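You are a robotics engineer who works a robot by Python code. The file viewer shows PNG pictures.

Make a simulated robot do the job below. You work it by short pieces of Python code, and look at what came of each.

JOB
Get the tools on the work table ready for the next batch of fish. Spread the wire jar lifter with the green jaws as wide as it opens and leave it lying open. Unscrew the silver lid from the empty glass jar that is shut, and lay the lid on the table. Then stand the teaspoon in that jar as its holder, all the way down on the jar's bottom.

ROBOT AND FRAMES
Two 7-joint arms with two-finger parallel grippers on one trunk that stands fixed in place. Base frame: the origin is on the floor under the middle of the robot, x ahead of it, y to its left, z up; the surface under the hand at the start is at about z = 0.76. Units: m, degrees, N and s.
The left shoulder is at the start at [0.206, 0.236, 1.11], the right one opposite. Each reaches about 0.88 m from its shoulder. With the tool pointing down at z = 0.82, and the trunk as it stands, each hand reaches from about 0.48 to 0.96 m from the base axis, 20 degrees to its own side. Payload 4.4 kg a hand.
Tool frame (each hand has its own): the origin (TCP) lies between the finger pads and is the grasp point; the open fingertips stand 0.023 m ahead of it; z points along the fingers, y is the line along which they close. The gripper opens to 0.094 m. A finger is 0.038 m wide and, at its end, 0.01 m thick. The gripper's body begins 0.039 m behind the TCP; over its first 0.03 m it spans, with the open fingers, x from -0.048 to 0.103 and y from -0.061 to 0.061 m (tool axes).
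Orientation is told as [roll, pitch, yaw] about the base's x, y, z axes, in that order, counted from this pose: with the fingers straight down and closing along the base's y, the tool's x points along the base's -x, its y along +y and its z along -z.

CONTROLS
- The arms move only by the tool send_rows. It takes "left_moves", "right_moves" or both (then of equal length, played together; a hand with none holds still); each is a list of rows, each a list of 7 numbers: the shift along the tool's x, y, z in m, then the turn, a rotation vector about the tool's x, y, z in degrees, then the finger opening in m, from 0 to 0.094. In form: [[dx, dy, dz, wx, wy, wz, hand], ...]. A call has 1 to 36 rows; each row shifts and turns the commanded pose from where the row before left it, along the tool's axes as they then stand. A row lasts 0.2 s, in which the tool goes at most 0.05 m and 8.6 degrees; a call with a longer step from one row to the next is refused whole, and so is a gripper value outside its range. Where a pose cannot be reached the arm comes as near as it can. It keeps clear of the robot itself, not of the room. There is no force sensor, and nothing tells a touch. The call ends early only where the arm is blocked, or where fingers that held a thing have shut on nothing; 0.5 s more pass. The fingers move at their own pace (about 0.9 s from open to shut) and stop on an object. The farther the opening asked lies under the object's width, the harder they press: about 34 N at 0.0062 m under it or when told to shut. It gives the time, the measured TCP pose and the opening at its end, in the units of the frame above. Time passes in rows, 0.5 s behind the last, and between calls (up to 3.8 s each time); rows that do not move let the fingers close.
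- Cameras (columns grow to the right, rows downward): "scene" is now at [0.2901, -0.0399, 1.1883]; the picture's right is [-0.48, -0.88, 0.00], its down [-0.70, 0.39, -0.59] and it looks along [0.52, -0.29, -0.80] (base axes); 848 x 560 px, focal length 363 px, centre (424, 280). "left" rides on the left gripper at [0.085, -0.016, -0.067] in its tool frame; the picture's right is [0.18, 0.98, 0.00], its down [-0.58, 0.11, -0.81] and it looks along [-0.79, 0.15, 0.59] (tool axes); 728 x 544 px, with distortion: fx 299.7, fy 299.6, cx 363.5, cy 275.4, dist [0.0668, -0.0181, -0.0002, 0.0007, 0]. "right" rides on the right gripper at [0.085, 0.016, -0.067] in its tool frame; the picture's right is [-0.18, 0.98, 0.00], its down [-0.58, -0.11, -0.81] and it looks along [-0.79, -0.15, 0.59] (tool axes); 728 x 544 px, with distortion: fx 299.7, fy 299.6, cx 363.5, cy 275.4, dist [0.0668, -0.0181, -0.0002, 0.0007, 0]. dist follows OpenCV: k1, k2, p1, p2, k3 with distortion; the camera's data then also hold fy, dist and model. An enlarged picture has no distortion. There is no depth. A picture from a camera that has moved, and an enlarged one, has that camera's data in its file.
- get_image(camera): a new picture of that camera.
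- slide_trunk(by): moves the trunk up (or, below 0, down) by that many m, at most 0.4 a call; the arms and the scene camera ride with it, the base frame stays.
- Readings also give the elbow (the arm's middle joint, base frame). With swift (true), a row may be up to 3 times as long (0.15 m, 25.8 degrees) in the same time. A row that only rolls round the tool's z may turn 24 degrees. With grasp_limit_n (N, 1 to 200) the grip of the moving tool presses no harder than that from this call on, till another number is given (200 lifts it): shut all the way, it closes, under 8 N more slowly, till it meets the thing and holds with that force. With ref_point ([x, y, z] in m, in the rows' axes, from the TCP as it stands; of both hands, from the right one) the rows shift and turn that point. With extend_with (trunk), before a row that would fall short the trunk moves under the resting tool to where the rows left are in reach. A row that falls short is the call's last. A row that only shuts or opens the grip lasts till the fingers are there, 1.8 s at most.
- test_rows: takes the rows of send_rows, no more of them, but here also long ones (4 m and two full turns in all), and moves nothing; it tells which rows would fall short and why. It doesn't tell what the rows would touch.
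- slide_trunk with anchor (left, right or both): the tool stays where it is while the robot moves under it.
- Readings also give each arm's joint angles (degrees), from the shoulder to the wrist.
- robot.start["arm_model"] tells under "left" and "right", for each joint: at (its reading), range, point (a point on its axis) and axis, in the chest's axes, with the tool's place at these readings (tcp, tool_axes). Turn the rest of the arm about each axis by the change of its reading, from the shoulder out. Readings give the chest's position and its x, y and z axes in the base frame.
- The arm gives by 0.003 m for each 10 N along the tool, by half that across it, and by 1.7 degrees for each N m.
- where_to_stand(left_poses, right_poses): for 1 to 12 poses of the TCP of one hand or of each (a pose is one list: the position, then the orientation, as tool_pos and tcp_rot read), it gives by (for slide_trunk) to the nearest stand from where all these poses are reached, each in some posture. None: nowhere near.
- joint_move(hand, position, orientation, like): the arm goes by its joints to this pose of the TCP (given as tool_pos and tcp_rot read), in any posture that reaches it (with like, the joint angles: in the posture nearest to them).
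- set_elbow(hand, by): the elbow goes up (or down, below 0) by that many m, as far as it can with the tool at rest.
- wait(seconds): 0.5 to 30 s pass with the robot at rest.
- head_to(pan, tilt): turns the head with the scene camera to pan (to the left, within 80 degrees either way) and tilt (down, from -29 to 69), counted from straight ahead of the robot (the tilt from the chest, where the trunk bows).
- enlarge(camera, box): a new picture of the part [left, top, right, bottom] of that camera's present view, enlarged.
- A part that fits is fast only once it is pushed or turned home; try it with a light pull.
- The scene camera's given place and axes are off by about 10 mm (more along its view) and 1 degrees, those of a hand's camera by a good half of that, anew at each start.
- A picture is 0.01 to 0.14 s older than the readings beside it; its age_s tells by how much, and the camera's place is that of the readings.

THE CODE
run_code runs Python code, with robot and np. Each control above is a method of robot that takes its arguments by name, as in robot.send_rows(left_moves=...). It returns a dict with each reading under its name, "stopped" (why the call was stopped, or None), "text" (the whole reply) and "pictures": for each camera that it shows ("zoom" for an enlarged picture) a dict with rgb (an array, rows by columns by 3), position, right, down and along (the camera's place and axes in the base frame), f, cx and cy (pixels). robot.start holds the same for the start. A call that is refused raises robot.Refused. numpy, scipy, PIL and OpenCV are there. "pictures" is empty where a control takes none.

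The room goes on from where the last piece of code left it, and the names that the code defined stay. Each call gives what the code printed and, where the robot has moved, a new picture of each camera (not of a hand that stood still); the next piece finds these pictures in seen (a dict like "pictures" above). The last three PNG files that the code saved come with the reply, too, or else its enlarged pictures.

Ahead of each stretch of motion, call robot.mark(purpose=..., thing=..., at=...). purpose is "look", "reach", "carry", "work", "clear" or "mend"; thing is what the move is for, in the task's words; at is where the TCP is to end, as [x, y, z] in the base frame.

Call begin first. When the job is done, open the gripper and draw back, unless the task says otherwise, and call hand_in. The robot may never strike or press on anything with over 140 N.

Request:
begin()

```text
The code runs in /workdir/runs/start0.
time_s: 0.0
left_tool_pos: [0.6164, -0.0675, 1.0274]
left_tcp_rot: [0.1, 0.1, 0.1]
left_width: 0.0942
left_joint angles: [115.8, 35.4, -62.6, 98.9, 92.3, -101.5, 89.2]
left_elbow: [0.5801, 0.273, 1.1214]
right_tool_pos: [0.4736, -0.4632, 1.0695]
right_tcp_rot: [0.1, -0.1, -0.1]
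right_width: 0.094
right_joint angles: [5.2, 86.1, 51.7, 124.2, 102.5, -115.0, 35.8]
right_elbow: [0.2022, -0.6195, 1.0803]
trunk travel left (down, up): [-0.111, 0.277]
chest position: [0.1573, -0.0001, 1.1022]
chest axes: [[0.8731, -0.0004, -0.4876], [0.0004, 1.0, 0.0], [0.4876, -0.0002, 0.8731]]
head pan, tilt: [-28.8, 53.6]
at 0 s; pictures: scene, right, left
```

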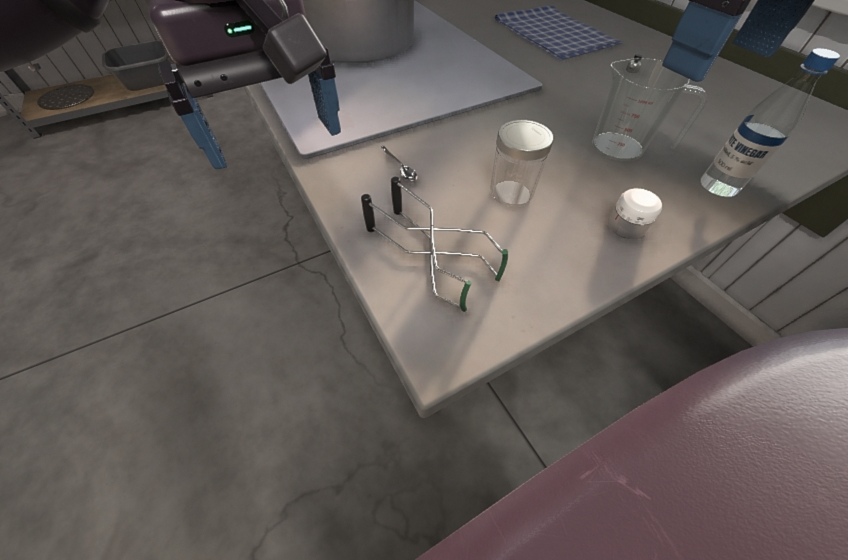

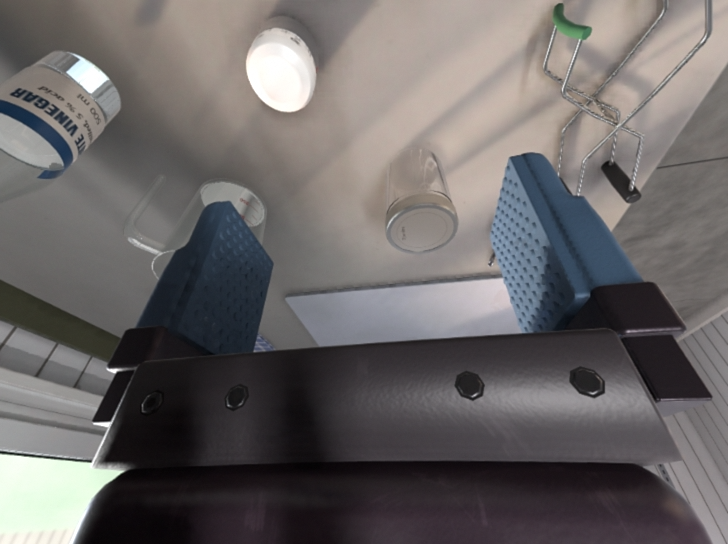

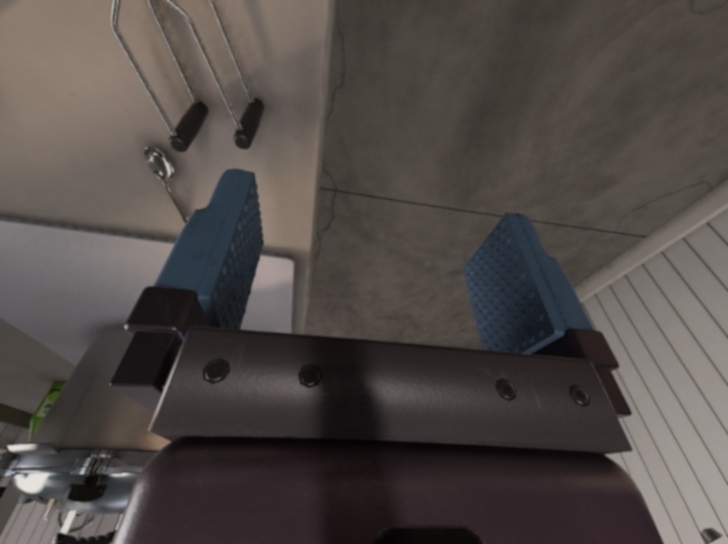

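```python
import json
s=robot.start
print(s.keys())
print(s['text'])
print(s['arm_model'])
for k,v in s['pictures'].items():
    print(k,{a:b for a,b in v.items() if a!='rgb'})
from PIL import Image
z1=robot.enlarge(camera='scene',box=[340,130,560,330])
z2=robot.enlarge(camera='scene',box=[470,105,580,215])
z3=robot.enlarge(camera='scene',box=[350,135,450,235])
```

```text
dict_keys(['stopped', 'text', 'time_s', 'left_tool_pos', 'left_tcp_rot', 'left_width', 'left_joint angles', 'left_elbow', 'right_tool_pos', 'right_tcp_rot', 'right_width', 'right_joint angles', 'right_elbow', 'trunk travel left (down, up)', 'chest position', 'chest axes', 'head pan, tilt', 'pictures', 'arm_model'])
time_s: 0.0
left_tool_pos: [0.6164, -0.0675, 1.0274]
left_tcp_rot: [0.1, 0.1, 0.1]
left_width: 0.0942
left_joint angles: [115.8, 35.4, -62.6, 98.9, 92.3, -101.5, 89.2]
left_elbow: [0.5801, 0.273, 1.1214]
right_tool_pos: [0.4736, -0.4632, 1.0695]
right_tcp_rot: [0.1, -0.1, -0.1]
right_width: 0.094
right_joint angles: [5.2, 86.1, 51.7, 124.2, 102.5, -115.0, 35.8]
right_elbow: [0.2022, -0.6195, 1.0803]
trunk travel left (down, up): [-0.111, 0.277]
chest position: [0.1573, -0.0001, 1.1022]
chest axes: [[0.8731, -0.0004, -0.4876], [0.0004, 1.0, 0.0], [0.4876, -0.0002, 0.8731]]
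head pan, tilt: [-28.8, 53.6]
{'left': {'at': [115.8, 35.36, -62.64, 98.86, 92.35, -101.55, 89.2], 'range': [[-66.0, 170.0], [-23.0, 147.0], [-147.0, 147.0], [2.0, 144.0], [-164.0, 164.0], [-115.0, 115.0], [-172.0, 172.0]], 'point': [[0.02, 0.1708, 0.0], [0.0397, 0.2355, 0.03], [0.1358, 0.2552, 0.0847], [0.3615, 0.2707, 0.2207], [0.3793, 0.1632, 0.2574], [0.3598, -0.067, 0.3004], [0.3866, -0.067, 0.2524]], 'axis': [[0.0, -0.9553, -0.2955], [-0.4353, -0.2661, 0.8601], [-0.8554, -0.1757, -0.4873], [0.5156, -0.1993, -0.8333], [0.0831, 0.9796, -0.1829], [-0.8732, -0.0169, -0.4871], [-0.4871, 0.0001, 0.8733]], 'slides': [False, False, False, False, False, False, False], 'tcp': [0.4387, -0.067, 0.1589], 'tool_axes': [[-0.8733, -0.0029, -0.4871], [-0.0025, 1.0, -0.0015], [0.4871, -0.0001, -0.8733]]}, 'right': {'at': [5.25, 86.11, 51.68, 124.21, 102.55, -114.98, 35.79], 'range': [[-66.0, 170.0], [-23.0, 147.0], [-147.0, 147.0], [2.0, 144.0], [-164.0, 164.0], [-115.0, 115.0], [-172.0, 172.0]], 'point': [[0.02, -0.1708, 0.0], [0.022, -0.2448, 0.0001], [0.0257, -0.3568, -0.0074], [0.0518, -0.6193, 0.0017], [0.1107, -0.5875, 0.0952], [0.2134, -0.463, 0.266], [0.2402, -0.463, 0.218]], 'axis': [[0.0, -0.9553, 0.2955], [-0.9958, -0.027, -0.0874], [0.0329, -0.9973, -0.0664], [-0.8342, -0.064, 0.5477], [0.4367, 0.5298, 0.727], [0.5099, -0.8116, 0.2851], [0.4873, -0.0006, -0.8732]], 'slides': [False, False, False, False, False, False, False], 'tcp': [0.2923, -0.4631, 0.1246], 'tool_axes': [[-0.8732, 0.0008, -0.4873], [0.001, 1.0, -0.0002], [0.4873, -0.0006, -0.8732]]}}
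scene {'position': array([ 0.2901, -0.0399,  1.1883]), 'right': array([-0.4826, -0.8758,  0.    ]), 'down': array([-0.7049,  0.3884, -0.5935]), 'along': array([ 0.5198, -0.2864, -0.8048]), 'f': 363.3, 'cx': 424.0, 'cy': 280.0, 'age_s': 0.105}
right {'position': array([ 0.3865, -0.447 ,  1.1366]), 'right': array([1.838e-01, 9.830e-01, 6.000e-04]), 'down': array([ 0.5814, -0.1093,  0.8062]), 'along': array([ 0.7926, -0.1477, -0.5917]), 'f': 299.7, 'cx': 363.5, 'cy': 275.4, 'fy': 299.6, 'dist': array([ 0.0668, -0.0181, -0.0002,  0.0007,  0.    ]), 'model': 'radial', 'age_s': 0.098}
left {'position': array([ 0.5325, -0.0839,  1.0954]), 'right': array([-0.187 ,  0.9823,  0.0018]), 'down': array([0.5812, 0.1092, 0.8064]), 'along': array([ 0.792 ,  0.1519, -0.5914]), 'f': 299.7, 'cx': 363.5, 'cy': 275.4, 'fy': 299.6, 'dist': array([ 0.0668, -0.0181, -0.0002,  0.0007,  0.    ]), 'model': 'radial', 'age_s': 0.107}
at 0 s; pictures: 002_zoom.png, 003_zoom.png, 004_zoom.png
```

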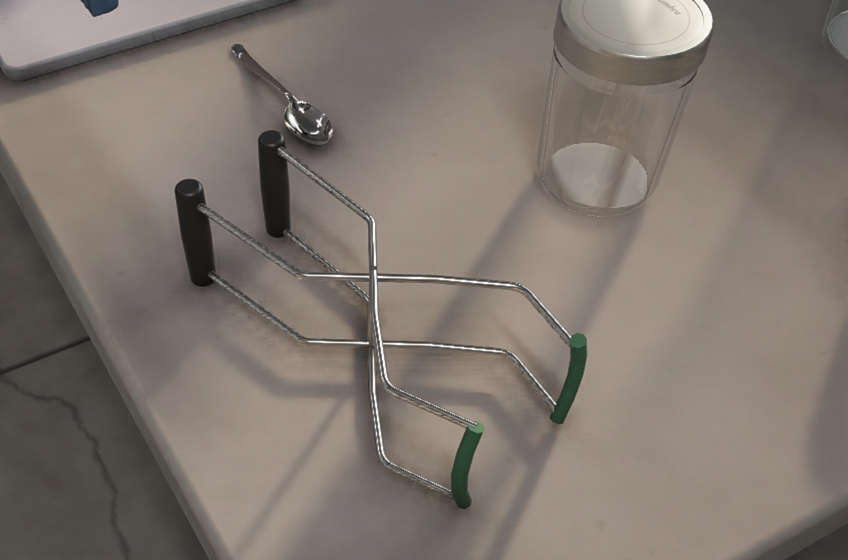

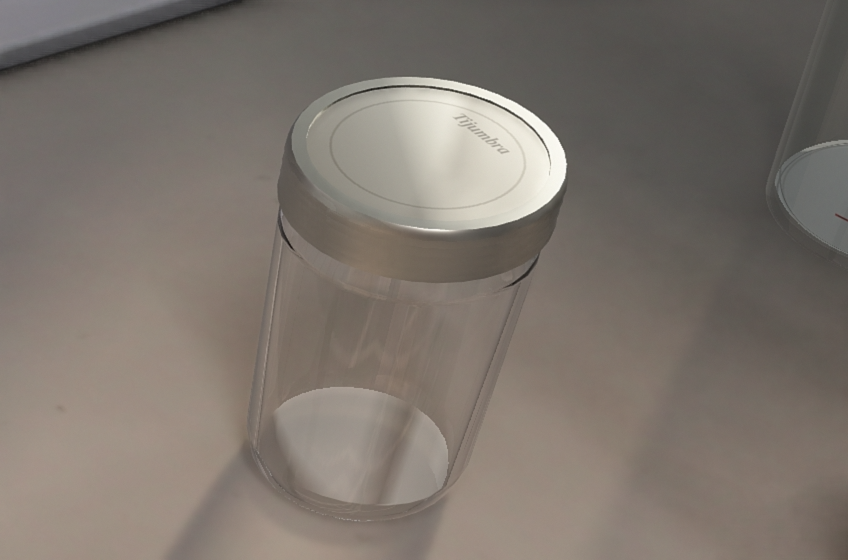

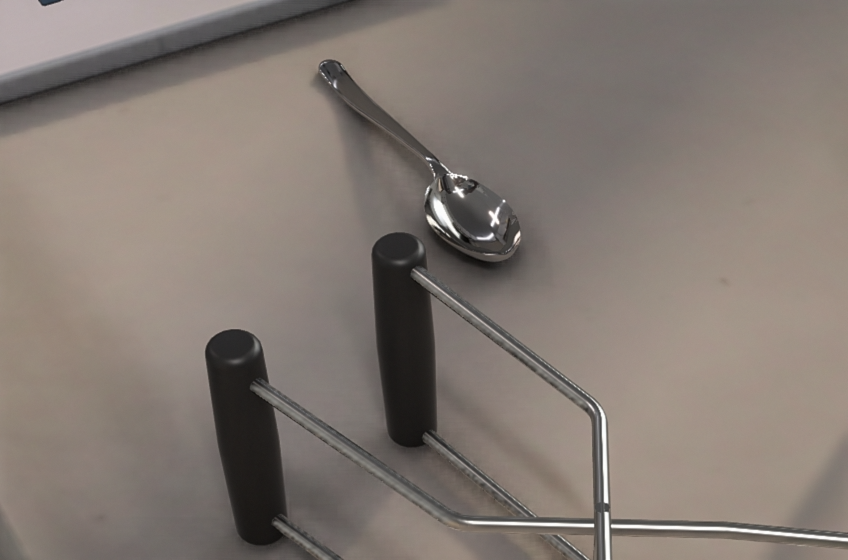

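```python
import cv2
from scipy.spatial.transform import Rotation as Rot
def ray(p,u,v):
    if 'dist' in p and p.get('dist') is not None:
        K=np.array([[p['f'],0,p['cx']],[0,p.get('fy',p['f']),p['cy']],[0,0,1]])
        x,y=cv2.undistortPoints(np.array([[[u,v]]],float),K,np.array(p['dist']))[0,0]
    else:
        x=(u-p['cx'])/p['f'];y=(v-p['cy'])/p['f']
    d=np.array(p['along'])+x*np.array(p['right'])+y*np.array(p['down'])
    return np.array(p['position']),d/np.linalg.norm(d)
def onz(p,u,v,z):
    o,d=ray(p,u,v);return o+d*(z-o[2])/d[2]
def tri(*obs):
    A=np.zeros((3,3));b=np.zeros(3);R=[]
    for p,u,v in obs:
        o,d=ray(p,u,v);M=np.eye(3)-np.outer(d,d);A+=M;b+=M@o;R.append((o,M))
    X=np.linalg.solve(A,b)
    return X,[round(float(np.linalg.norm(M@(X-o))),4) for o,M in R]
def proj(p,X):
    d=np.array(X)-p['position'];z=d@p['along'];x=d@p['right']/z;y=d@p['down']/z
    if p.get('dist') is not None:
        k1,k2,p1,p2,k3=p['dist'];r2=x*x+y*y;c=1+k1*r2+k2*r2*r2
        x,y=x*c+2*p1*x*y+p2*(r2+2*x*x),y*c+p1*(r2+2*y*y)+2*p2*x*y
    return np.array([p['cx']+p['f']*x,p['cy']+p.get('fy',p['f'])*y])
np.set_printoptions(precision=4,suppress=True,linewidth=160)
Z1=z1['pictures']['zoom'];Z2=z2['pictures']['zoom'];Z3=z3['pictures']['zoom']
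print({a:b for a,b in Z1.items() if a!='rgb'})
ZL=robot.enlarge(camera='left',box=[60,0,340,240])['pictures']['zoom']
ZR=robot.enlarge(camera='right',box=[480,0,728,230])['pictures']['zoom']
ZR2=robot.enlarge(camera='right',box=[340,130,520,280])['pictures']['zoom']
print(ZL['rgb'].shape)
```

```text
{'position': array([ 0.2901, -0.0399,  1.1883]), 'right': array([-0.4826, -0.8758,  0.    ]), 'down': array([-0.7049,  0.3884, -0.5935]), 'along': array([ 0.5198, -0.2864, -0.8048]), 'f': 1017.3, 'cx': 351.2, 'cy': 420.0, 'age_s': 0.105}
(543, 728, 3)
at 0 s; pictures: 005_zoom.png, 006_zoom.png, 007_zoom.png
```

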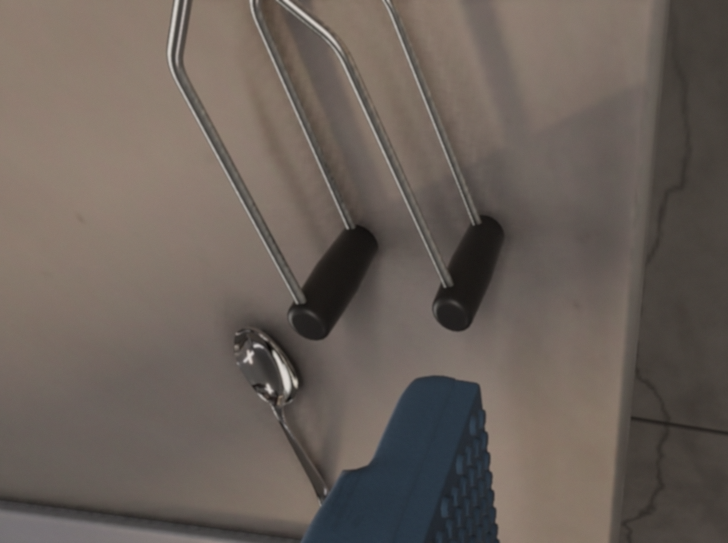

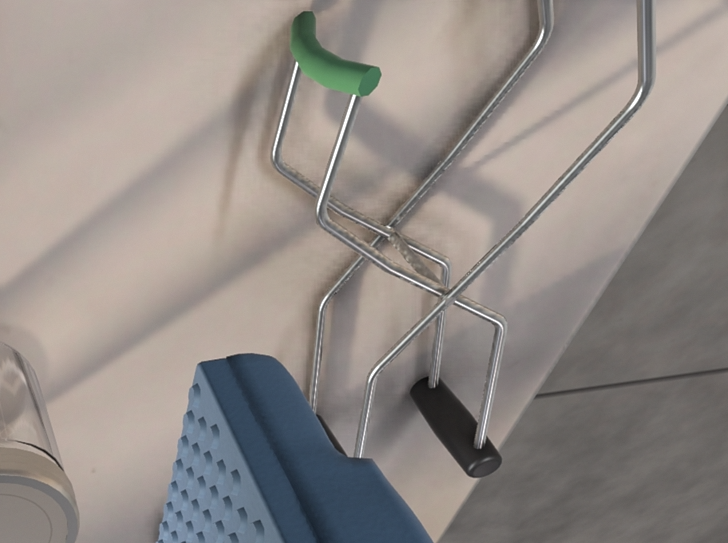

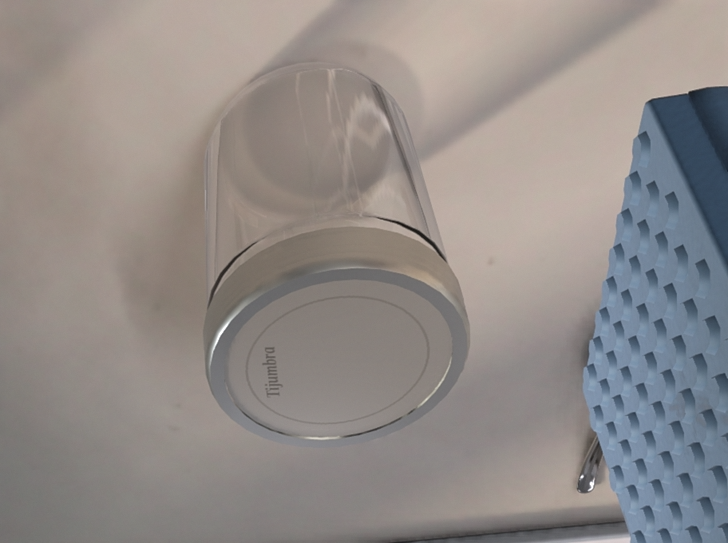

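```python
print('hA top (near edge)',tri((Z1,189,187),(ZL,451,314),(ZR,486,466)))
print(' S-L',tri((Z1,189,187),(ZL,451,314)),' S-R',tri((Z1,189,187),(ZR,486,466)),' L-R',tri((ZL,451,314),(ZR,486,466)))
print('hB top',tri((Z1,271,138),(ZL,307,322)))
print('pivot top',tri((Z1,374,277),(ZR,447,298)))
print('pivot bot',tri((Z1,372,343),(ZR,388,230)))
print('green far top',tri((Z1,578,341),(ZR,370,80)))
print('bend A top (handle side)',tri((Z1,302,275),(ZR,503,322),(ZL,340,48)))
print('bend B top (handle side)',tri((Z1,372,218),(ZR,372,373),(ZL,174,65)))
print('bend jaw far top',tri((Z1,520,286),(ZR,321,218)))
print('bend jaw near top',tri((Z1,387,387),(ZR,646,90)))
print('bend jaw near bot',tri((Z1,381,459),(ZR,546,35)))
print('bend jaw far bot',tri((Z1,508,351),(ZR,276,162)))
print('lid',tri((Z2,428,154),(ZR2,337,359)))
print('spoon end',tri((Z3,328,62),(ZR2,584,492)))
print('spoon neck',tri((Z3,438,168),(ZL,277,408)))
print('spoon tip',tri((Z3,508,256),(ZL,241,329)))
print('table speck',tri((Z3,724,282),(ZL,80,217),(ZR2,491,261)))
print(tri((Z3,724,282),(ZL,80,217)),tri((Z3,724,282),(ZR2,491,261)),tri((ZL,80,217),(ZR2,491,261)))
S=s['pictures']['scene']
for n,(u,v) in dict(corner=(422,407),e1=(300,170),e2=(700,250),e3=(840,175),board1=(302,155),board2=(542,87),timer=(630,225),cup=(618,145),vin=(722,185),jar=(512,193)).items():
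    print(n,onz(S,u,v,0.76))
```

```text
hA top (near edge) (array([ 0.7007, -0.1651,  0.8299]), [0.0034, 0.0034, 0.0013])
 S-L (array([ 0.7162, -0.1713,  0.8122]), [0.0011, 0.0011])  S-R (array([ 0.697 , -0.166 ,  0.8312]), [0.0014, 0.0014])  L-R (array([ 0.7022, -0.1638,  0.8304]), [0.0019, 0.0019])
hB top (array([ 0.7295, -0.2296,  0.8149]), [0.0002, 0.0002])
pivot top (array([ 0.5988, -0.2222,  0.8241]), [0.0013, 0.0013])
pivot bot (array([ 0.5984, -0.2238,  0.7691]), [0.002, 0.002])
green far top (array([ 0.5106, -0.2841,  0.8259]), [0.0022, 0.0022])
bend A top (handle side) (array([ 0.6213, -0.1907,  0.8209]), [0.0032, 0.0023, 0.004])
bend B top (handle side) (array([ 0.6356, -0.2407,  0.8245]), [0.0017, 0.0018, 0.0027])
bend jaw far top (array([ 0.558 , -0.2839,  0.8208]), [0.0012, 0.0012])
bend jaw near top (array([ 0.5291, -0.1907,  0.829 ]), [0.0012, 0.0012])
bend jaw near bot (array([ 0.5303, -0.1908,  0.7682]), [0.0024, 0.0024])
bend jaw far bot (array([ 0.5575, -0.2846,  0.77  ]), [0.0021, 0.0021])
lid (array([ 0.6634, -0.4251,  0.8694]), [0.0, 0.0])
spoon end (array([ 0.9073, -0.2838,  0.7572]), [0.002, 0.002])
spoon neck (array([ 0.8275, -0.2897,  0.7592]), [0.001, 0.001])
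spoon tip (array([ 0.7816, -0.2935,  0.754 ]), [0.0026, 0.0026])
table speck (array([ 0.7346, -0.347 ,  0.7544]), [0.0009, 0.0016, 0.0007])
(array([ 0.7378, -0.3499,  0.7508]), [0.001, 0.001]) (array([ 0.7341, -0.3466,  0.7538]), [0.0001, 0.0001]) (array([ 0.7345, -0.347 ,  0.7552]), [0.0011, 0.0011])
corner [ 0.4069 -0.1016  0.76  ]
e1 [ 0.9053 -0.1119  0.76  ]
e2 [ 0.4099 -0.5974  0.76  ]
e3 [ 0.4057 -0.9878  0.76  ]
board1 [ 0.9493 -0.1297  0.76  ]
board2 [ 0.9354 -0.7199  0.76  ]
timer [ 0.5015 -0.5442  0.76  ]
cup [ 0.6742 -0.6985  0.76  ]
vin [ 0.4933 -0.7693  0.76  ]
jar [ 0.6596 -0.4222  0.76  ]
at 0 s; pictures: none, as the robot has not moved
```

```python
a=robot.enlarge(camera='scene',box=[240,0,560,170])
b=robot.enlarge(camera='scene',box=[520,0,848,260])
c=robot.enlarge(camera='left',box=[0,300,240,544])
```

```text
at 0 s; pictures: 008_zoom.png, 009_zoom.png, 010_zoom.png
```

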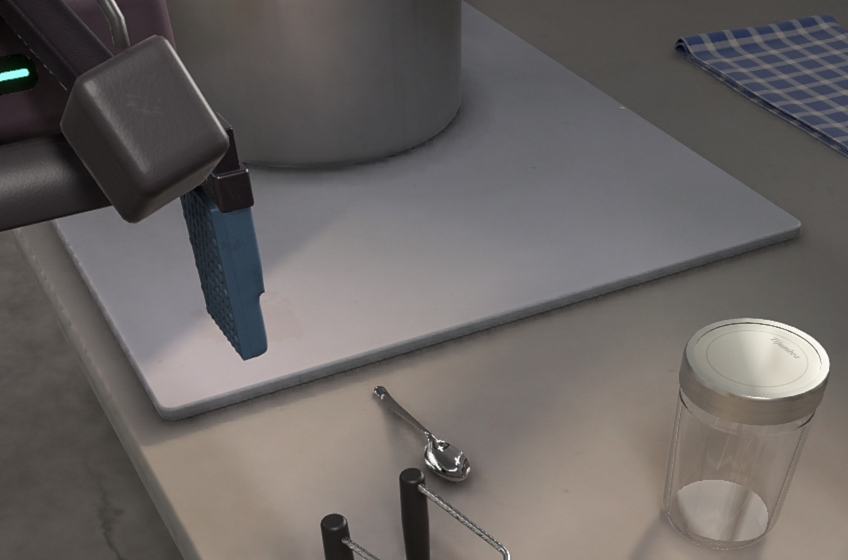

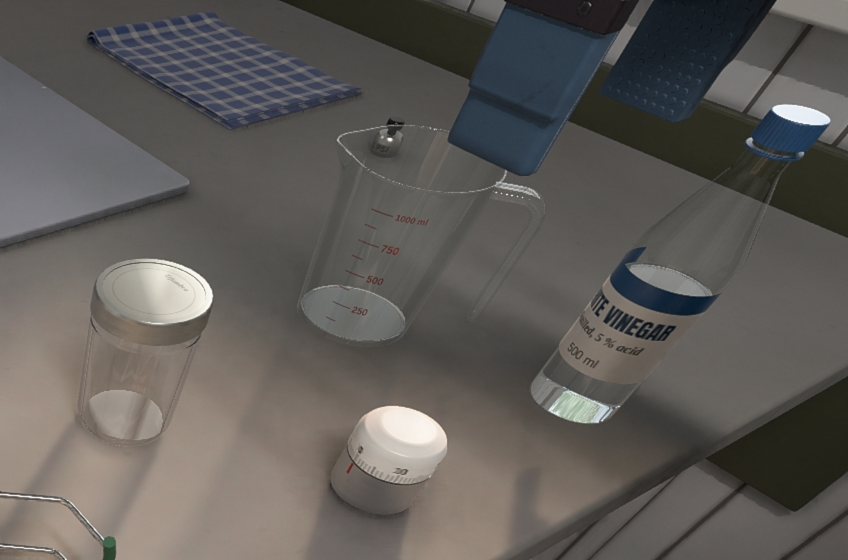

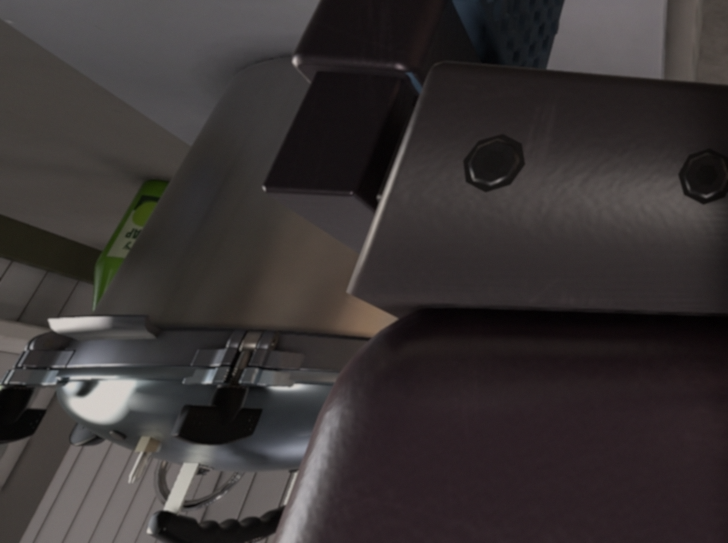

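```python
F1=robot.enlarge(camera='scene',box=[170,90,260,180])['pictures']['zoom']
F2=robot.enlarge(camera='scene',box=[280,55,370,145])['pictures']['zoom']
F3=robot.enlarge(camera='scene',box=[650,0,810,100])['pictures']['zoom']
```

```text
at 0 s; pictures: 011_zoom.png, 012_zoom.png, 013_zoom.png
```

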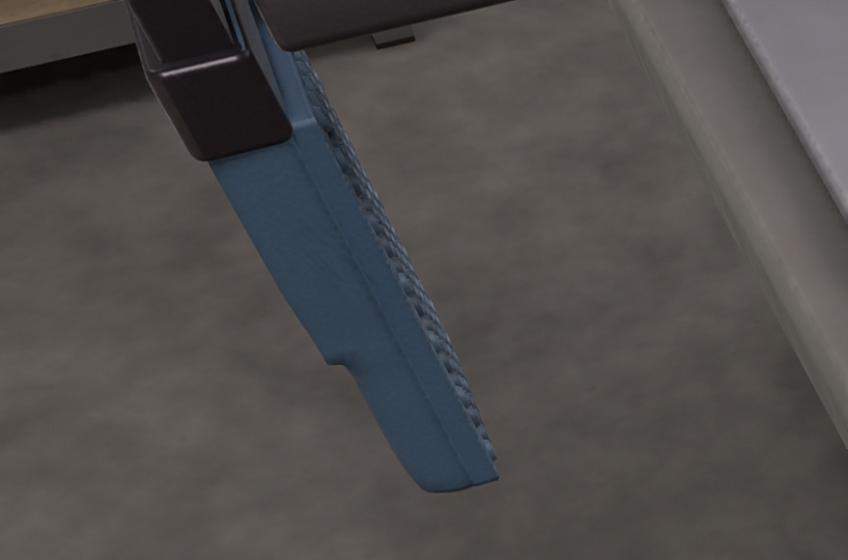

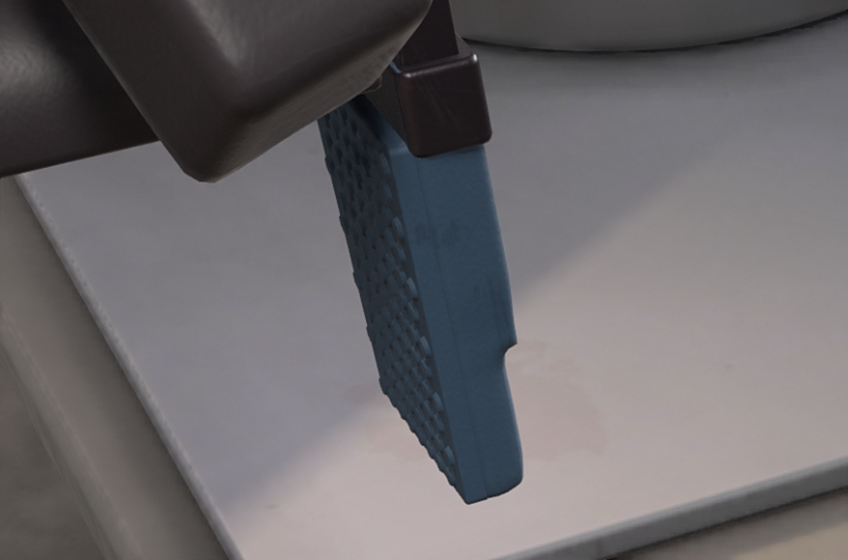

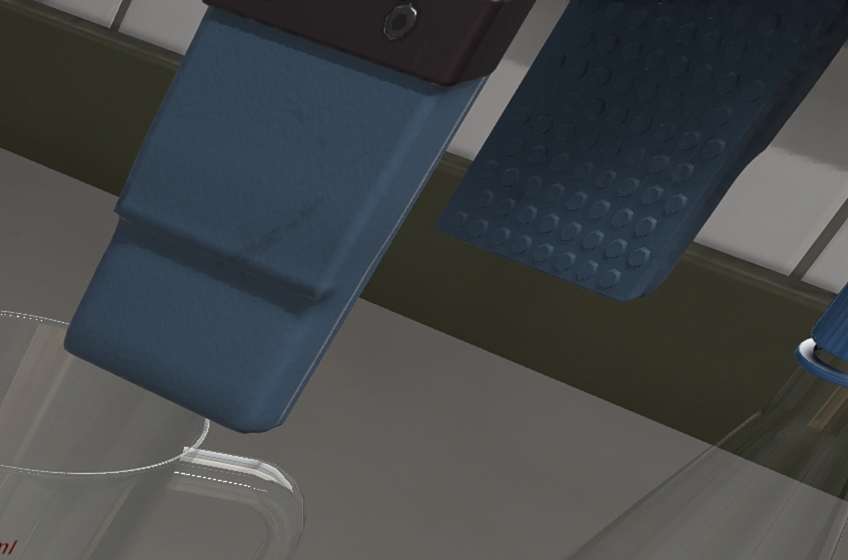

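```python
G1=robot.enlarge(camera='scene',box=[400,215,520,315])['pictures']['zoom']
G2=robot.enlarge(camera='right',box=[540,50,660,150])['pictures']['zoom']
G3=robot.enlarge(camera='left',box=[120,130,220,230])['pictures']['zoom']
for nm,kw in dict(Ltop=dict(left_poses=[[0.663,-0.425,0.87,0,0,-45]]),Rtop=dict(right_poses=[[0.663,-0.425,0.87,0,0,0]]),
   Rsp=dict(right_poses=[[0.895,-0.285,0.778,0,0,4]]),Rsp20=dict(right_poses=[[0.90,-0.285,0.778,0,20,4]]),Rsp30=dict(right_poses=[[0.90,-0.285,0.778,0,30,4]]),Rsp45=dict(right_poses=[[0.90,-0.285,0.778,0,45,4]]),Rspm30=dict(right_poses=[[0.90,-0.285,0.778,0,-30,4]]),
   Lsp=dict(left_poses=[[0.895,-0.285,0.778,0,0,4]])).items():
    print(nm,robot.where_to_stand(**kw)['text'])
```

```text
Ltop by: None
Rtop by: 0.0
Rsp by: -0.1
Rsp20 by: None
Rsp30 by: None
Rsp45 by: None
Rspm30 by: -0.1
Lsp by: None
at 0 s; pictures: scene, 014_zoom.png, 015_zoom.png, 016_zoom.png
```

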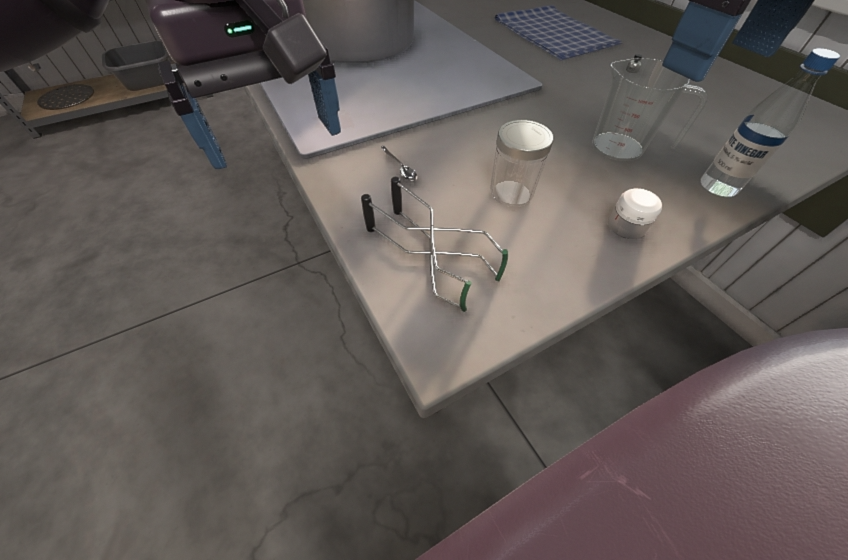

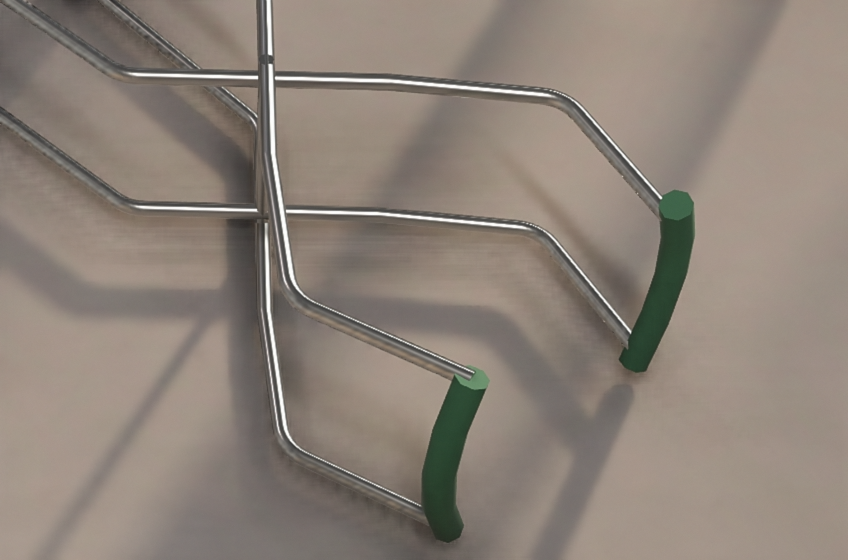

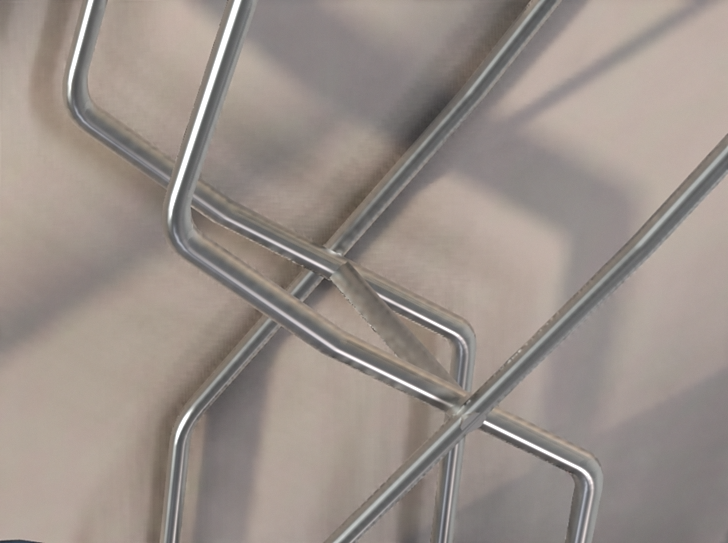

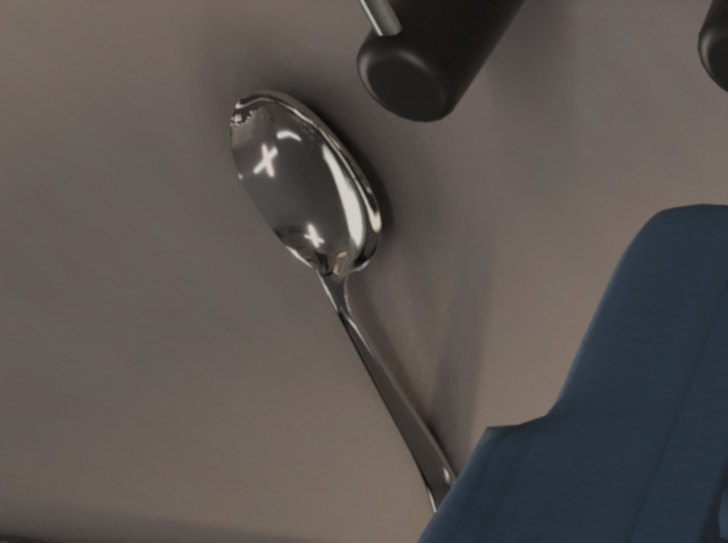

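```python
HL1=robot.enlarge(camera='left',box=[170,155,310,275])['pictures']['zoom']
HL2=robot.enlarge(camera='left',box=[440,195,580,315])['pictures']['zoom']
HR1=robot.enlarge(camera='right',box=[160,185,300,305])['pictures']['zoom']
HR2=robot.enlarge(camera='right',box=[460,135,600,255])['pictures']['zoom']
R0=np.diag([-1.,1,-1])
def RM(rpy): return Rot.from_euler('xyz',rpy,degrees=True).as_matrix()@R0
def RPY(R): return Rot.from_matrix(R@R0.T).as_euler('xyz',degrees=True)
def pose(r,h): return np.array(r[h+'_tool_pos']),RM(r[h+'_tcp_rot'])
def draw(p,pts,col=(255,0,0),img=None,r=4):
    im=np.ascontiguousarray(p['rgb']).copy() if img is None else img
    for X in pts:
        u,v=proj(p,X)
        if abs(u)<5000 and abs(v)<5000: cv2.circle(im,(int(round(u)),int(round(v))),r,col,1)
    return im
def tips(r,h):
    P,R=pose(r,h);w=r[h+'_width']/2
    return [P+R@np.array([x,y,0.023]) for x in(-.019,.019) for y in (-w,w)]
Image.fromarray(np.hstack([draw(HL1,tips(s,'left')),draw(HL2,tips(s,'left'))])).save('a.png')
Image.fromarray(np.hstack([draw(HR1,tips(s,'right')),draw(HR2,tips(s,'right'))])).save('b.png')
for F in (F1,F2):print([proj(F,X) for X in tips(s,'left')])
print([proj(F3,X) for X in tips(s,'right')])
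for F in (HL1,HL2):print([proj(F,X) for X in tips(s,'left')])
for F in (HR1,HR2):print([proj(F,X) for X in tips(s,'right')])
```

```text
[array([1068.1456,  124.9569]), array([433.6245, 292.774 ]), array([1155.0393,  244.9142]), array([486.7696, 434.5296])]
[array([383.7456, 342.7569]), array([-250.7755,  510.574 ]), array([470.6393, 462.7142]), array([-197.6304,  652.3296])]
[array([510.744 , 172.3819]), array([166.5279, 277.9104]), array([716.7729, 249.6681]), array([368.5524, 368.7458])]
[array([398.9025, 366.3924]), array([1325.3605,  481.4114]), array([339.3651,  12.7726]), array([1516.6226,  201.4346])]
[array([-804.3534,  185.694 ]), array([118.455 , 300.2599]), array([-863.6563, -166.5328]), array([308.9636,  21.3861])]
[array([562.7263, 369.9933]), array([1470.4727,  262.8491]), array([379.4135, 100.9894]), array([1528.1646,  -73.7631])]
[array([-780.1294,  594.5125]), array([136.6646, 486.3003]), array([-965.2692,  322.8274]), array([194.9315, 146.3332])]
at 0 s; pictures: a.png, b.png
```

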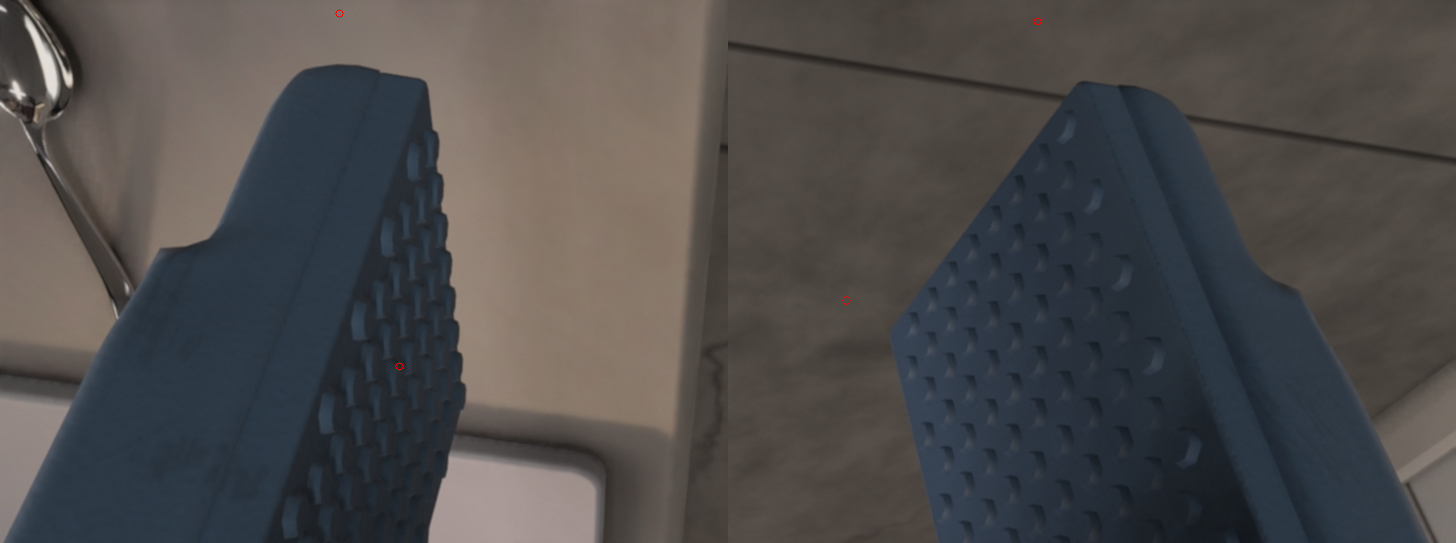

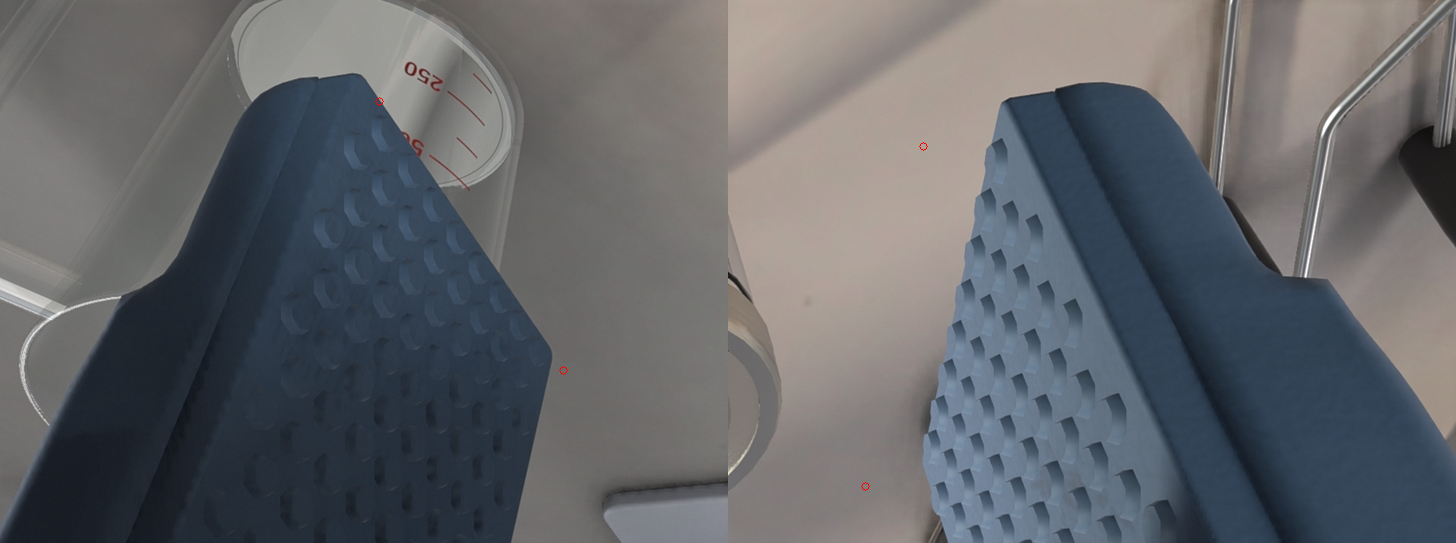

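```python
from scipy.optimize import least_squares
CAM={'scene':np.zeros(6),'left':np.zeros(6),'right':np.zeros(6)}
def corr(p,name,c=None):
    c=CAM[name] if c is None else c
    R=np.array([p['right'],p['down'],p['along']]).T
    U,_,Vt=np.linalg.svd(R);R=U@Vt
    R2=R@Rot.from_rotvec(c[3:]).as_matrix()
    q=dict(p);q['position']=np.array(p['position'])+R@c[:3];q['right'],q['down'],q['along']=R2.T
    return q
SL=s['pictures']['left'];SR=s['pictures']['right']
# free points: name -> list of (cam,pic,u,v,sigma px in that picture)
OB={
'hA':[('scene',Z3,233,343,3),('left',ZL,451,314,2),('right',ZR,486,466,2)],
'hB':[('scene',Z3,399,247,3),('left',G3,401,84,4)],
'pivt':[('scene',G1,266,60,4),('right',G2,470,415,5)],
'gft':[('scene',G1,677,205,2),('right',ZR,370,80,1.5)],
'bAt':[('scene',G1,120,74,4),('right',G2,591,470,5),('left',ZL,340,48,3)],
'bBt':[('scene',Z3,598,408,4),('right',G2,185,420,5),('left',ZL,174,65,3)],
'bAb':[('scene',G1,131,207,4),('right',G2,466,331,5)],
'jft':[('scene',G1,565,98,4),('right',G2,178,238,5)],
'jfb':[('scene',G1,540,230,4),('right',G2,78,110,5)],
'jnt':[('scene',G1,293,295,4),('right',ZR,646,90,3)],
'jnb':[('scene',G1,285,447,4),('right',ZR,546,35,3)],
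'lid':[('scene',Z2,428,152,2),('right',ZR2,337,361,2)],
'spE':[('scene',Z3,328,62,3),('right',ZR2,584,491,3)],
'spN':[('scene',Z3,440,171,4),('left',G3,332,277,5)],
'speck':[('scene',Z3,724,282,2),('left',ZL,80,217,1.5),('right',HR2,80,301,2)],
}
VERT=[('bAt','bAb')]
# tool-fixed: (cam,pic,reading,hand,kind,sx,sy,u,v,sig)
TF=[('left',HL1,s,'left','tip',1,-1,427,80,4),('left',HL1,s,'left','tip',-1,-1,461,396,10),('left',HL2,s,'left','tip',1,1,351,81,4),('left',HL2,s,'left','tip',-1,1,161,334,4),
('right',HR1,s,'right','tip',1,-1,361,72,4),('right',HR1,s,'right','tip',-1,-1,554,352,4),('right',HR2,s,'right','tip',1,1,276,100,4),('right',HR2,s,'right','tip',-1,1,198,460,10),
('scene',F1,s,'left','tip',1,1,498,479,4),('scene',F2,s,'left','tip',1,-1,467,503,4),('scene',F2,s,'left','tip',-1,-1,382,389,5),
('scene',F3,s,'right','tip',-1,-1,435,230,3),('scene',F3,s,'right','tip',1,-1,628,303,4),('scene',F3,s,'right','tip',1,1,281,427,4)]
for cam,P_,L in (('left',SL,[(216,371),(310,375),(506,389),(580,395)]),('right',SR,[(151,402),(236,397),(470,385),(587,381)])):
    for (k,sy),(u,v) in zip((('s1',-1),('s2',-1),('s2',1),('s1',1)),L): TF.append((cam,P_,s,cam,k,1,sy,u,v,1.0))
SAMEZ=[]
def BA():
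    names=list(OB);cams=list(CAM)
    X0=[tri(*[(corr(p,c),u,v) for c,p,u,v,_ in OB[n]])[0] for n in names]
    g0=np.array([0.018,0.0007,0.023,0.04,0.02,0.02,-0.05]);gs=np.array([0.001,0.0005,0.0005,0.05,0.05,0.05,0.05])
    x0=np.r_[np.concatenate([CAM[c] for c in cams]),g0,np.ravel(X0)];nc=6*len(cams)
    def res(x,verb=False):
        C={c:x[6*i:6*i+6] for i,c in enumerate(cams)};g=x[nc:nc+7];X=dict(zip(names,x[nc+7:].reshape(-1,3)));r=[]
        cache={}
        def cc(p,c):
            if id(p) not in cache: cache[id(p)]=corr(p,c,C[c])
            return cache[id(p)]
        for c in cams:
            k=1 if c.startswith('scene') else .55
            r+=list(C[c][:3]/(np.array([.006,.006,.01])*k))+list(C[c][3:]/(np.radians(.7)*k))
        r+=list((g-g0)/gs)
        for n in names:
            for c,p,u,v,sg in OB[n]:
                e=(proj(cc(p,c),X[n])-[u,v]);r+=list(e/sg)
                if verb and np.abs(e/sg).max()>1.5:print(n,c,e)
        for c,p,rd,h,k,sx,sy,u,v,sg in TF:
            P,R=pose(rd,h)
            t={'tip':[sx*g[0],sy*(rd[h+'_width']/2+g[1]),g[2]],'s1':[g[5],sy*g[3],g[6]],'s2':[g[5],sy*g[4],g[6]]}[k]
            e=proj(cc(p,c),P+R@t)-[u,v];r+=list(e/sg)
            if verb and np.abs(e/sg).max()>1.5:print(k,c,h,sx,sy,e)
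        for a,b in VERT:r+=list((X[a]-X[b])[:2]/0.0015)
        for a,b in SAMEZ:r.append((X[a]-X[b])[2]/0.0002)
        return np.array(r)
    o=least_squares(res,x0,x_scale=0.01,loss='soft_l1',f_scale=2);res(o.x,True)
    sd=np.sqrt(np.diag(np.linalg.inv(o.jac.T@o.jac)))
    for i,c in enumerate(cams):CAM[c]=o.x[6*i:6*i+6];print(c,CAM[c][:3],np.degrees(CAM[c][3:]))
    print('g',o.x[nc:nc+7],'cost',o.cost)
    PT=dict(zip(names,o.x[nc+7:].reshape(-1,3)))
    for n,e in zip(names,sd[nc+7:].reshape(-1,3)):print(n,PT[n],e)
    return PT
PT=BA()
```

```text
bBt scene [18.5021 26.3981]
bBt right [  3.6777 150.4007]
scene [ 0.001  -0.0033 -0.0112] [-0.137   0.3934  0.074 ]
left [-0.0053 -0.0031 -0.0045] [ 0.0206  0.0668 -0.3112]
right [-0.0018  0.001   0.0068] [-0.0571 -0.0285 -0.1905]
g [ 0.0185  0.0007  0.023   0.0391  0.0215  0.0264 -0.0483] cost 85.73783771238818
hA [ 0.7008 -0.1715  0.8308] [0.0015 0.0007 0.0019]
hB [ 0.717  -0.2296  0.8297] [0.0032 0.0019 0.0037]
pivt [ 0.6011 -0.2294  0.8279] [0.0013 0.0009 0.0018]
gft [ 0.5115 -0.2917  0.8282] [0.0008 0.0006 0.0012]
bAt [ 0.6211 -0.1971  0.8218] [0.0011 0.0007 0.0017]
bBt [ 0.6422 -0.258   0.8069] [0.0014 0.001  0.0022]
bAb [ 0.6199 -0.1975  0.7702] [0.0014 0.0009 0.0022]
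jft [ 0.5586 -0.2916  0.8239] [0.0012 0.0009 0.0018]
jfb [ 0.558  -0.2916  0.7726] [0.0013 0.001  0.0022]
jnt [ 0.5322 -0.1971  0.8281] [0.0011 0.0009 0.0017]
jnb [ 0.5324 -0.1968  0.7656] [0.0012 0.0009 0.0021]
lid [ 0.6582 -0.4293  0.8783] [0.0013 0.0009 0.0015]
spE [ 0.9049 -0.2896  0.7606] [0.004  0.0015 0.0035]
spN [ 0.8112 -0.2884  0.7739] [0.0073 0.0045 0.0073]
speck [ 0.7311 -0.3524  0.7593] [0.0017 0.001  0.0022]
at 0 s; pictures: none, as the robot has not moved
```

```python
OB['bBt'][1]=('right',ZR,372,373,3)
PT=BA()
cS=lambda p:corr(p,'scene');cL=lambda p:corr(p,'left');cR=lambda p:corr(p,'right')
print('jaw near',onz(cS(G1),471,379,0.828))
def circ(c,r,z,n=72): return [np.array([c[0]+r*np.cos(t),c[1]+r*np.sin(t),z]) for t in np.linspace(0,2*np.pi,n,endpoint=False)]
J=PT['lid']
ims=[]
for p in (cS(Z2),cR(ZR2)):
    im=draw(p,circ(J,0.0365,J[2]),r=1)
    im=draw(p,circ(J,0.0375,J[2]-0.017),(0,255,0),im,1)
    im=draw(p,circ(J,0.036,0.763),(0,0,255),im,1)
    ims.append(im[:543])
Image.fromarray(np.hstack(ims)).save('a.png')
```

```text
scene [ 0.001  -0.0033 -0.0112] [-0.1406  0.3929  0.078 ]
left [-0.0053 -0.003  -0.0045] [ 0.0663  0.0649 -0.3221]
right [-0.0018  0.0011  0.0068] [-0.0165 -0.0362 -0.206 ]
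g [ 0.0185  0.0007  0.023   0.0391  0.0215  0.0264 -0.0484] cost 13.201321751262844
hA [ 0.7006 -0.1715  0.8307] [0.0015 0.0007 0.0019]
hB [ 0.7166 -0.2295  0.8301] [0.0031 0.0019 0.0036]
pivt [ 0.601  -0.2294  0.8279] [0.0013 0.0009 0.0018]
gft [ 0.5114 -0.2916  0.8282] [0.0008 0.0006 0.0012]
bAt [ 0.621  -0.1971  0.8218] [0.0011 0.0007 0.0017]
bBt [ 0.6344 -0.2472  0.8267] [0.0012 0.0009 0.0018]
bAb [ 0.6198 -0.1975  0.7701] [0.0014 0.0009 0.0022]
jft [ 0.5585 -0.2916  0.8238] [0.0012 0.0009 0.0018]
jfb [ 0.5579 -0.2916  0.7725] [0.0013 0.001  0.0021]
jnt [ 0.5321 -0.197   0.828 ] [0.0011 0.0009 0.0017]
jnb [ 0.5323 -0.1968  0.7656] [0.0012 0.0009 0.0021]
lid [ 0.6582 -0.4293  0.8782] [0.0013 0.0009 0.0015]
spE [ 0.9049 -0.2896  0.7605] [0.004  0.0015 0.0035]
spN [ 0.8104 -0.288   0.7745] [0.0072 0.0044 0.0072]
speck [ 0.7309 -0.3524  0.7593] [0.0017 0.001  0.0022]
jaw near [ 0.4924 -0.22    0.828 ]
at 0 s; pictures: a.png
```

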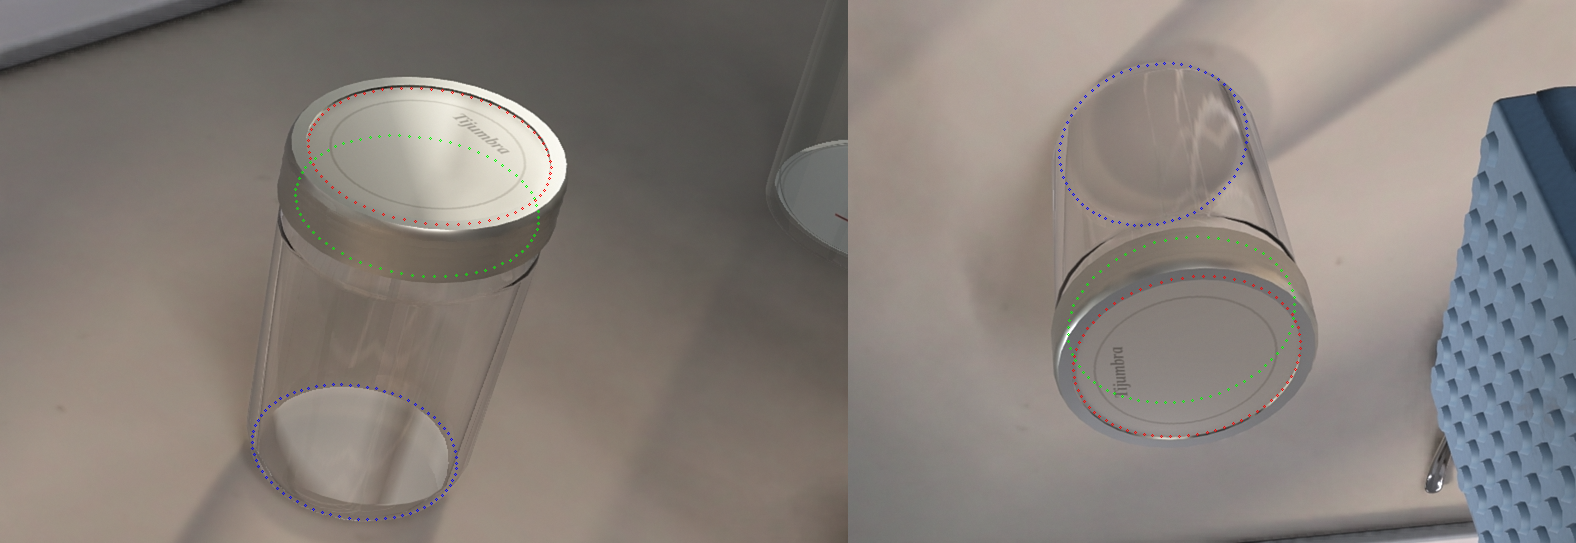

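```python
ims=[]
for p in (cS(Z2),cR(ZR2)):
    im=draw(p,circ(J,0.0425,0.8775),r=1)
    im=draw(p,circ(J,0.0425,0.8620),(0,255,0),im,1)
    im=draw(p,circ(J,0.0405,0.84),(255,255,0),im,1)
    im=draw(p,circ(J,0.039,0.80),(0,255,255),im,1)
    im=draw(p,circ(J,0.038,0.767),(0,0,255),im,1)
    ims.append(im[:543])
Image.fromarray(np.hstack(ims)).save('a.png')
AM=s['arm_model']
def rod(a,t):
    K=np.array([[0,-a[2],a[1]],[a[2],0,-a[0]],[-a[1],a[0],0]]);return np.eye(3)+np.sin(t)*K+(1-np.cos(t))*K@K
def chest(r): return np.array(r['chest position']),np.array(r['chest axes']).T
def fk(h,q,ch):
    m=AM[h];R=np.eye(3);t=np.zeros(3);pts=[]
    for i in range(7):
        a=np.array(m['axis'][i]);a=a/np.linalg.norm(a);p=np.array(m['point'][i]);pts.append(R@p+t)
        Ri=rod(a,np.radians(q[i]-m['at'][i]));t=t+R@(p-Ri@p);R=R@Ri
    cp,cR_=ch
    return cp+cR_@(R@np.array(m['tcp'])+t),cR_@R@np.array(m['tool_axes']).T,[cp+cR_@p for p in pts]
for h in('left','right'):
    P,R,pts=fk(h,s[h+'_joint angles'],chest(s));print(P,RPY(R));print(np.array(pts))
def ik(h,P,R,ch,q0=None,n=1,seed=0):
    lo,hi=np.array(AM[h]['range']).T;rng=np.random.default_rng(seed);out=[]
    for k in range(n):
        qi=np.clip(np.array(q0,float),lo+.01,hi-.01) if (k==0 and q0 is not None) else rng.uniform(lo,hi)
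        def f(q):
            p,r,_=fk(h,q,ch);return np.r_[(p-P)*1000,np.degrees(Rot.from_matrix(r@R.T).as_rotvec())*3,(q-qi)*0.002]
        o=least_squares(f,qi,bounds=(lo,hi),max_nfev=60);out.append((np.linalg.norm(o.fun[:6]),o.x))
    return sorted(out,key=lambda a:a[0])
for n,(u,v) in dict(corner=(422,407),e1=(300,170),e2=(700,250),board1=(302,155),board2=(542,87),timer=(629,224),cup=(618,147),vin=(722,186)).items():
    print(n,onz(cS(S),u,v,0.76))
```

```text
[ 0.6179 -0.0672  1.0273] [-0.0914 -0.0446  0.1514]
[[ 0.1748  0.1707  1.0924]
 [ 0.2067  0.2354  1.109 ]
 [ 0.3173  0.2551  1.11  ]
 [ 0.5806  0.2707  1.1187]
 [ 0.614   0.1632  1.1422]
 [ 0.6178 -0.067   1.1894]
 [ 0.6179 -0.0671  1.1344]]
[ 0.473  -0.4636  1.0683] [-0.0788  0.0362 -0.1278]
[[ 0.1747 -0.1709  1.0924]
 [ 0.1764 -0.2449  1.0916]
 [ 0.1759 -0.3569  1.0832]
 [ 0.203  -0.6194  1.0784]
 [ 0.3    -0.5877  1.1313]
 [ 0.4731 -0.4634  1.2303]
 [ 0.4731 -0.4634  1.1753]]
corner [ 0.4035 -0.104   0.76  ]
e1 [ 0.9111 -0.1168  0.76  ]
e2 [ 0.4044 -0.6141  0.76  ]
board1 [ 0.9556 -0.1351  0.76  ]
board2 [ 0.9411 -0.7396  0.76  ]
timer [ 0.5011 -0.5595  0.76  ]
cup [ 0.6698 -0.7126  0.76  ]
vin [ 0.4875 -0.7889  0.76  ]
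at 0 s; pictures: a.png
```

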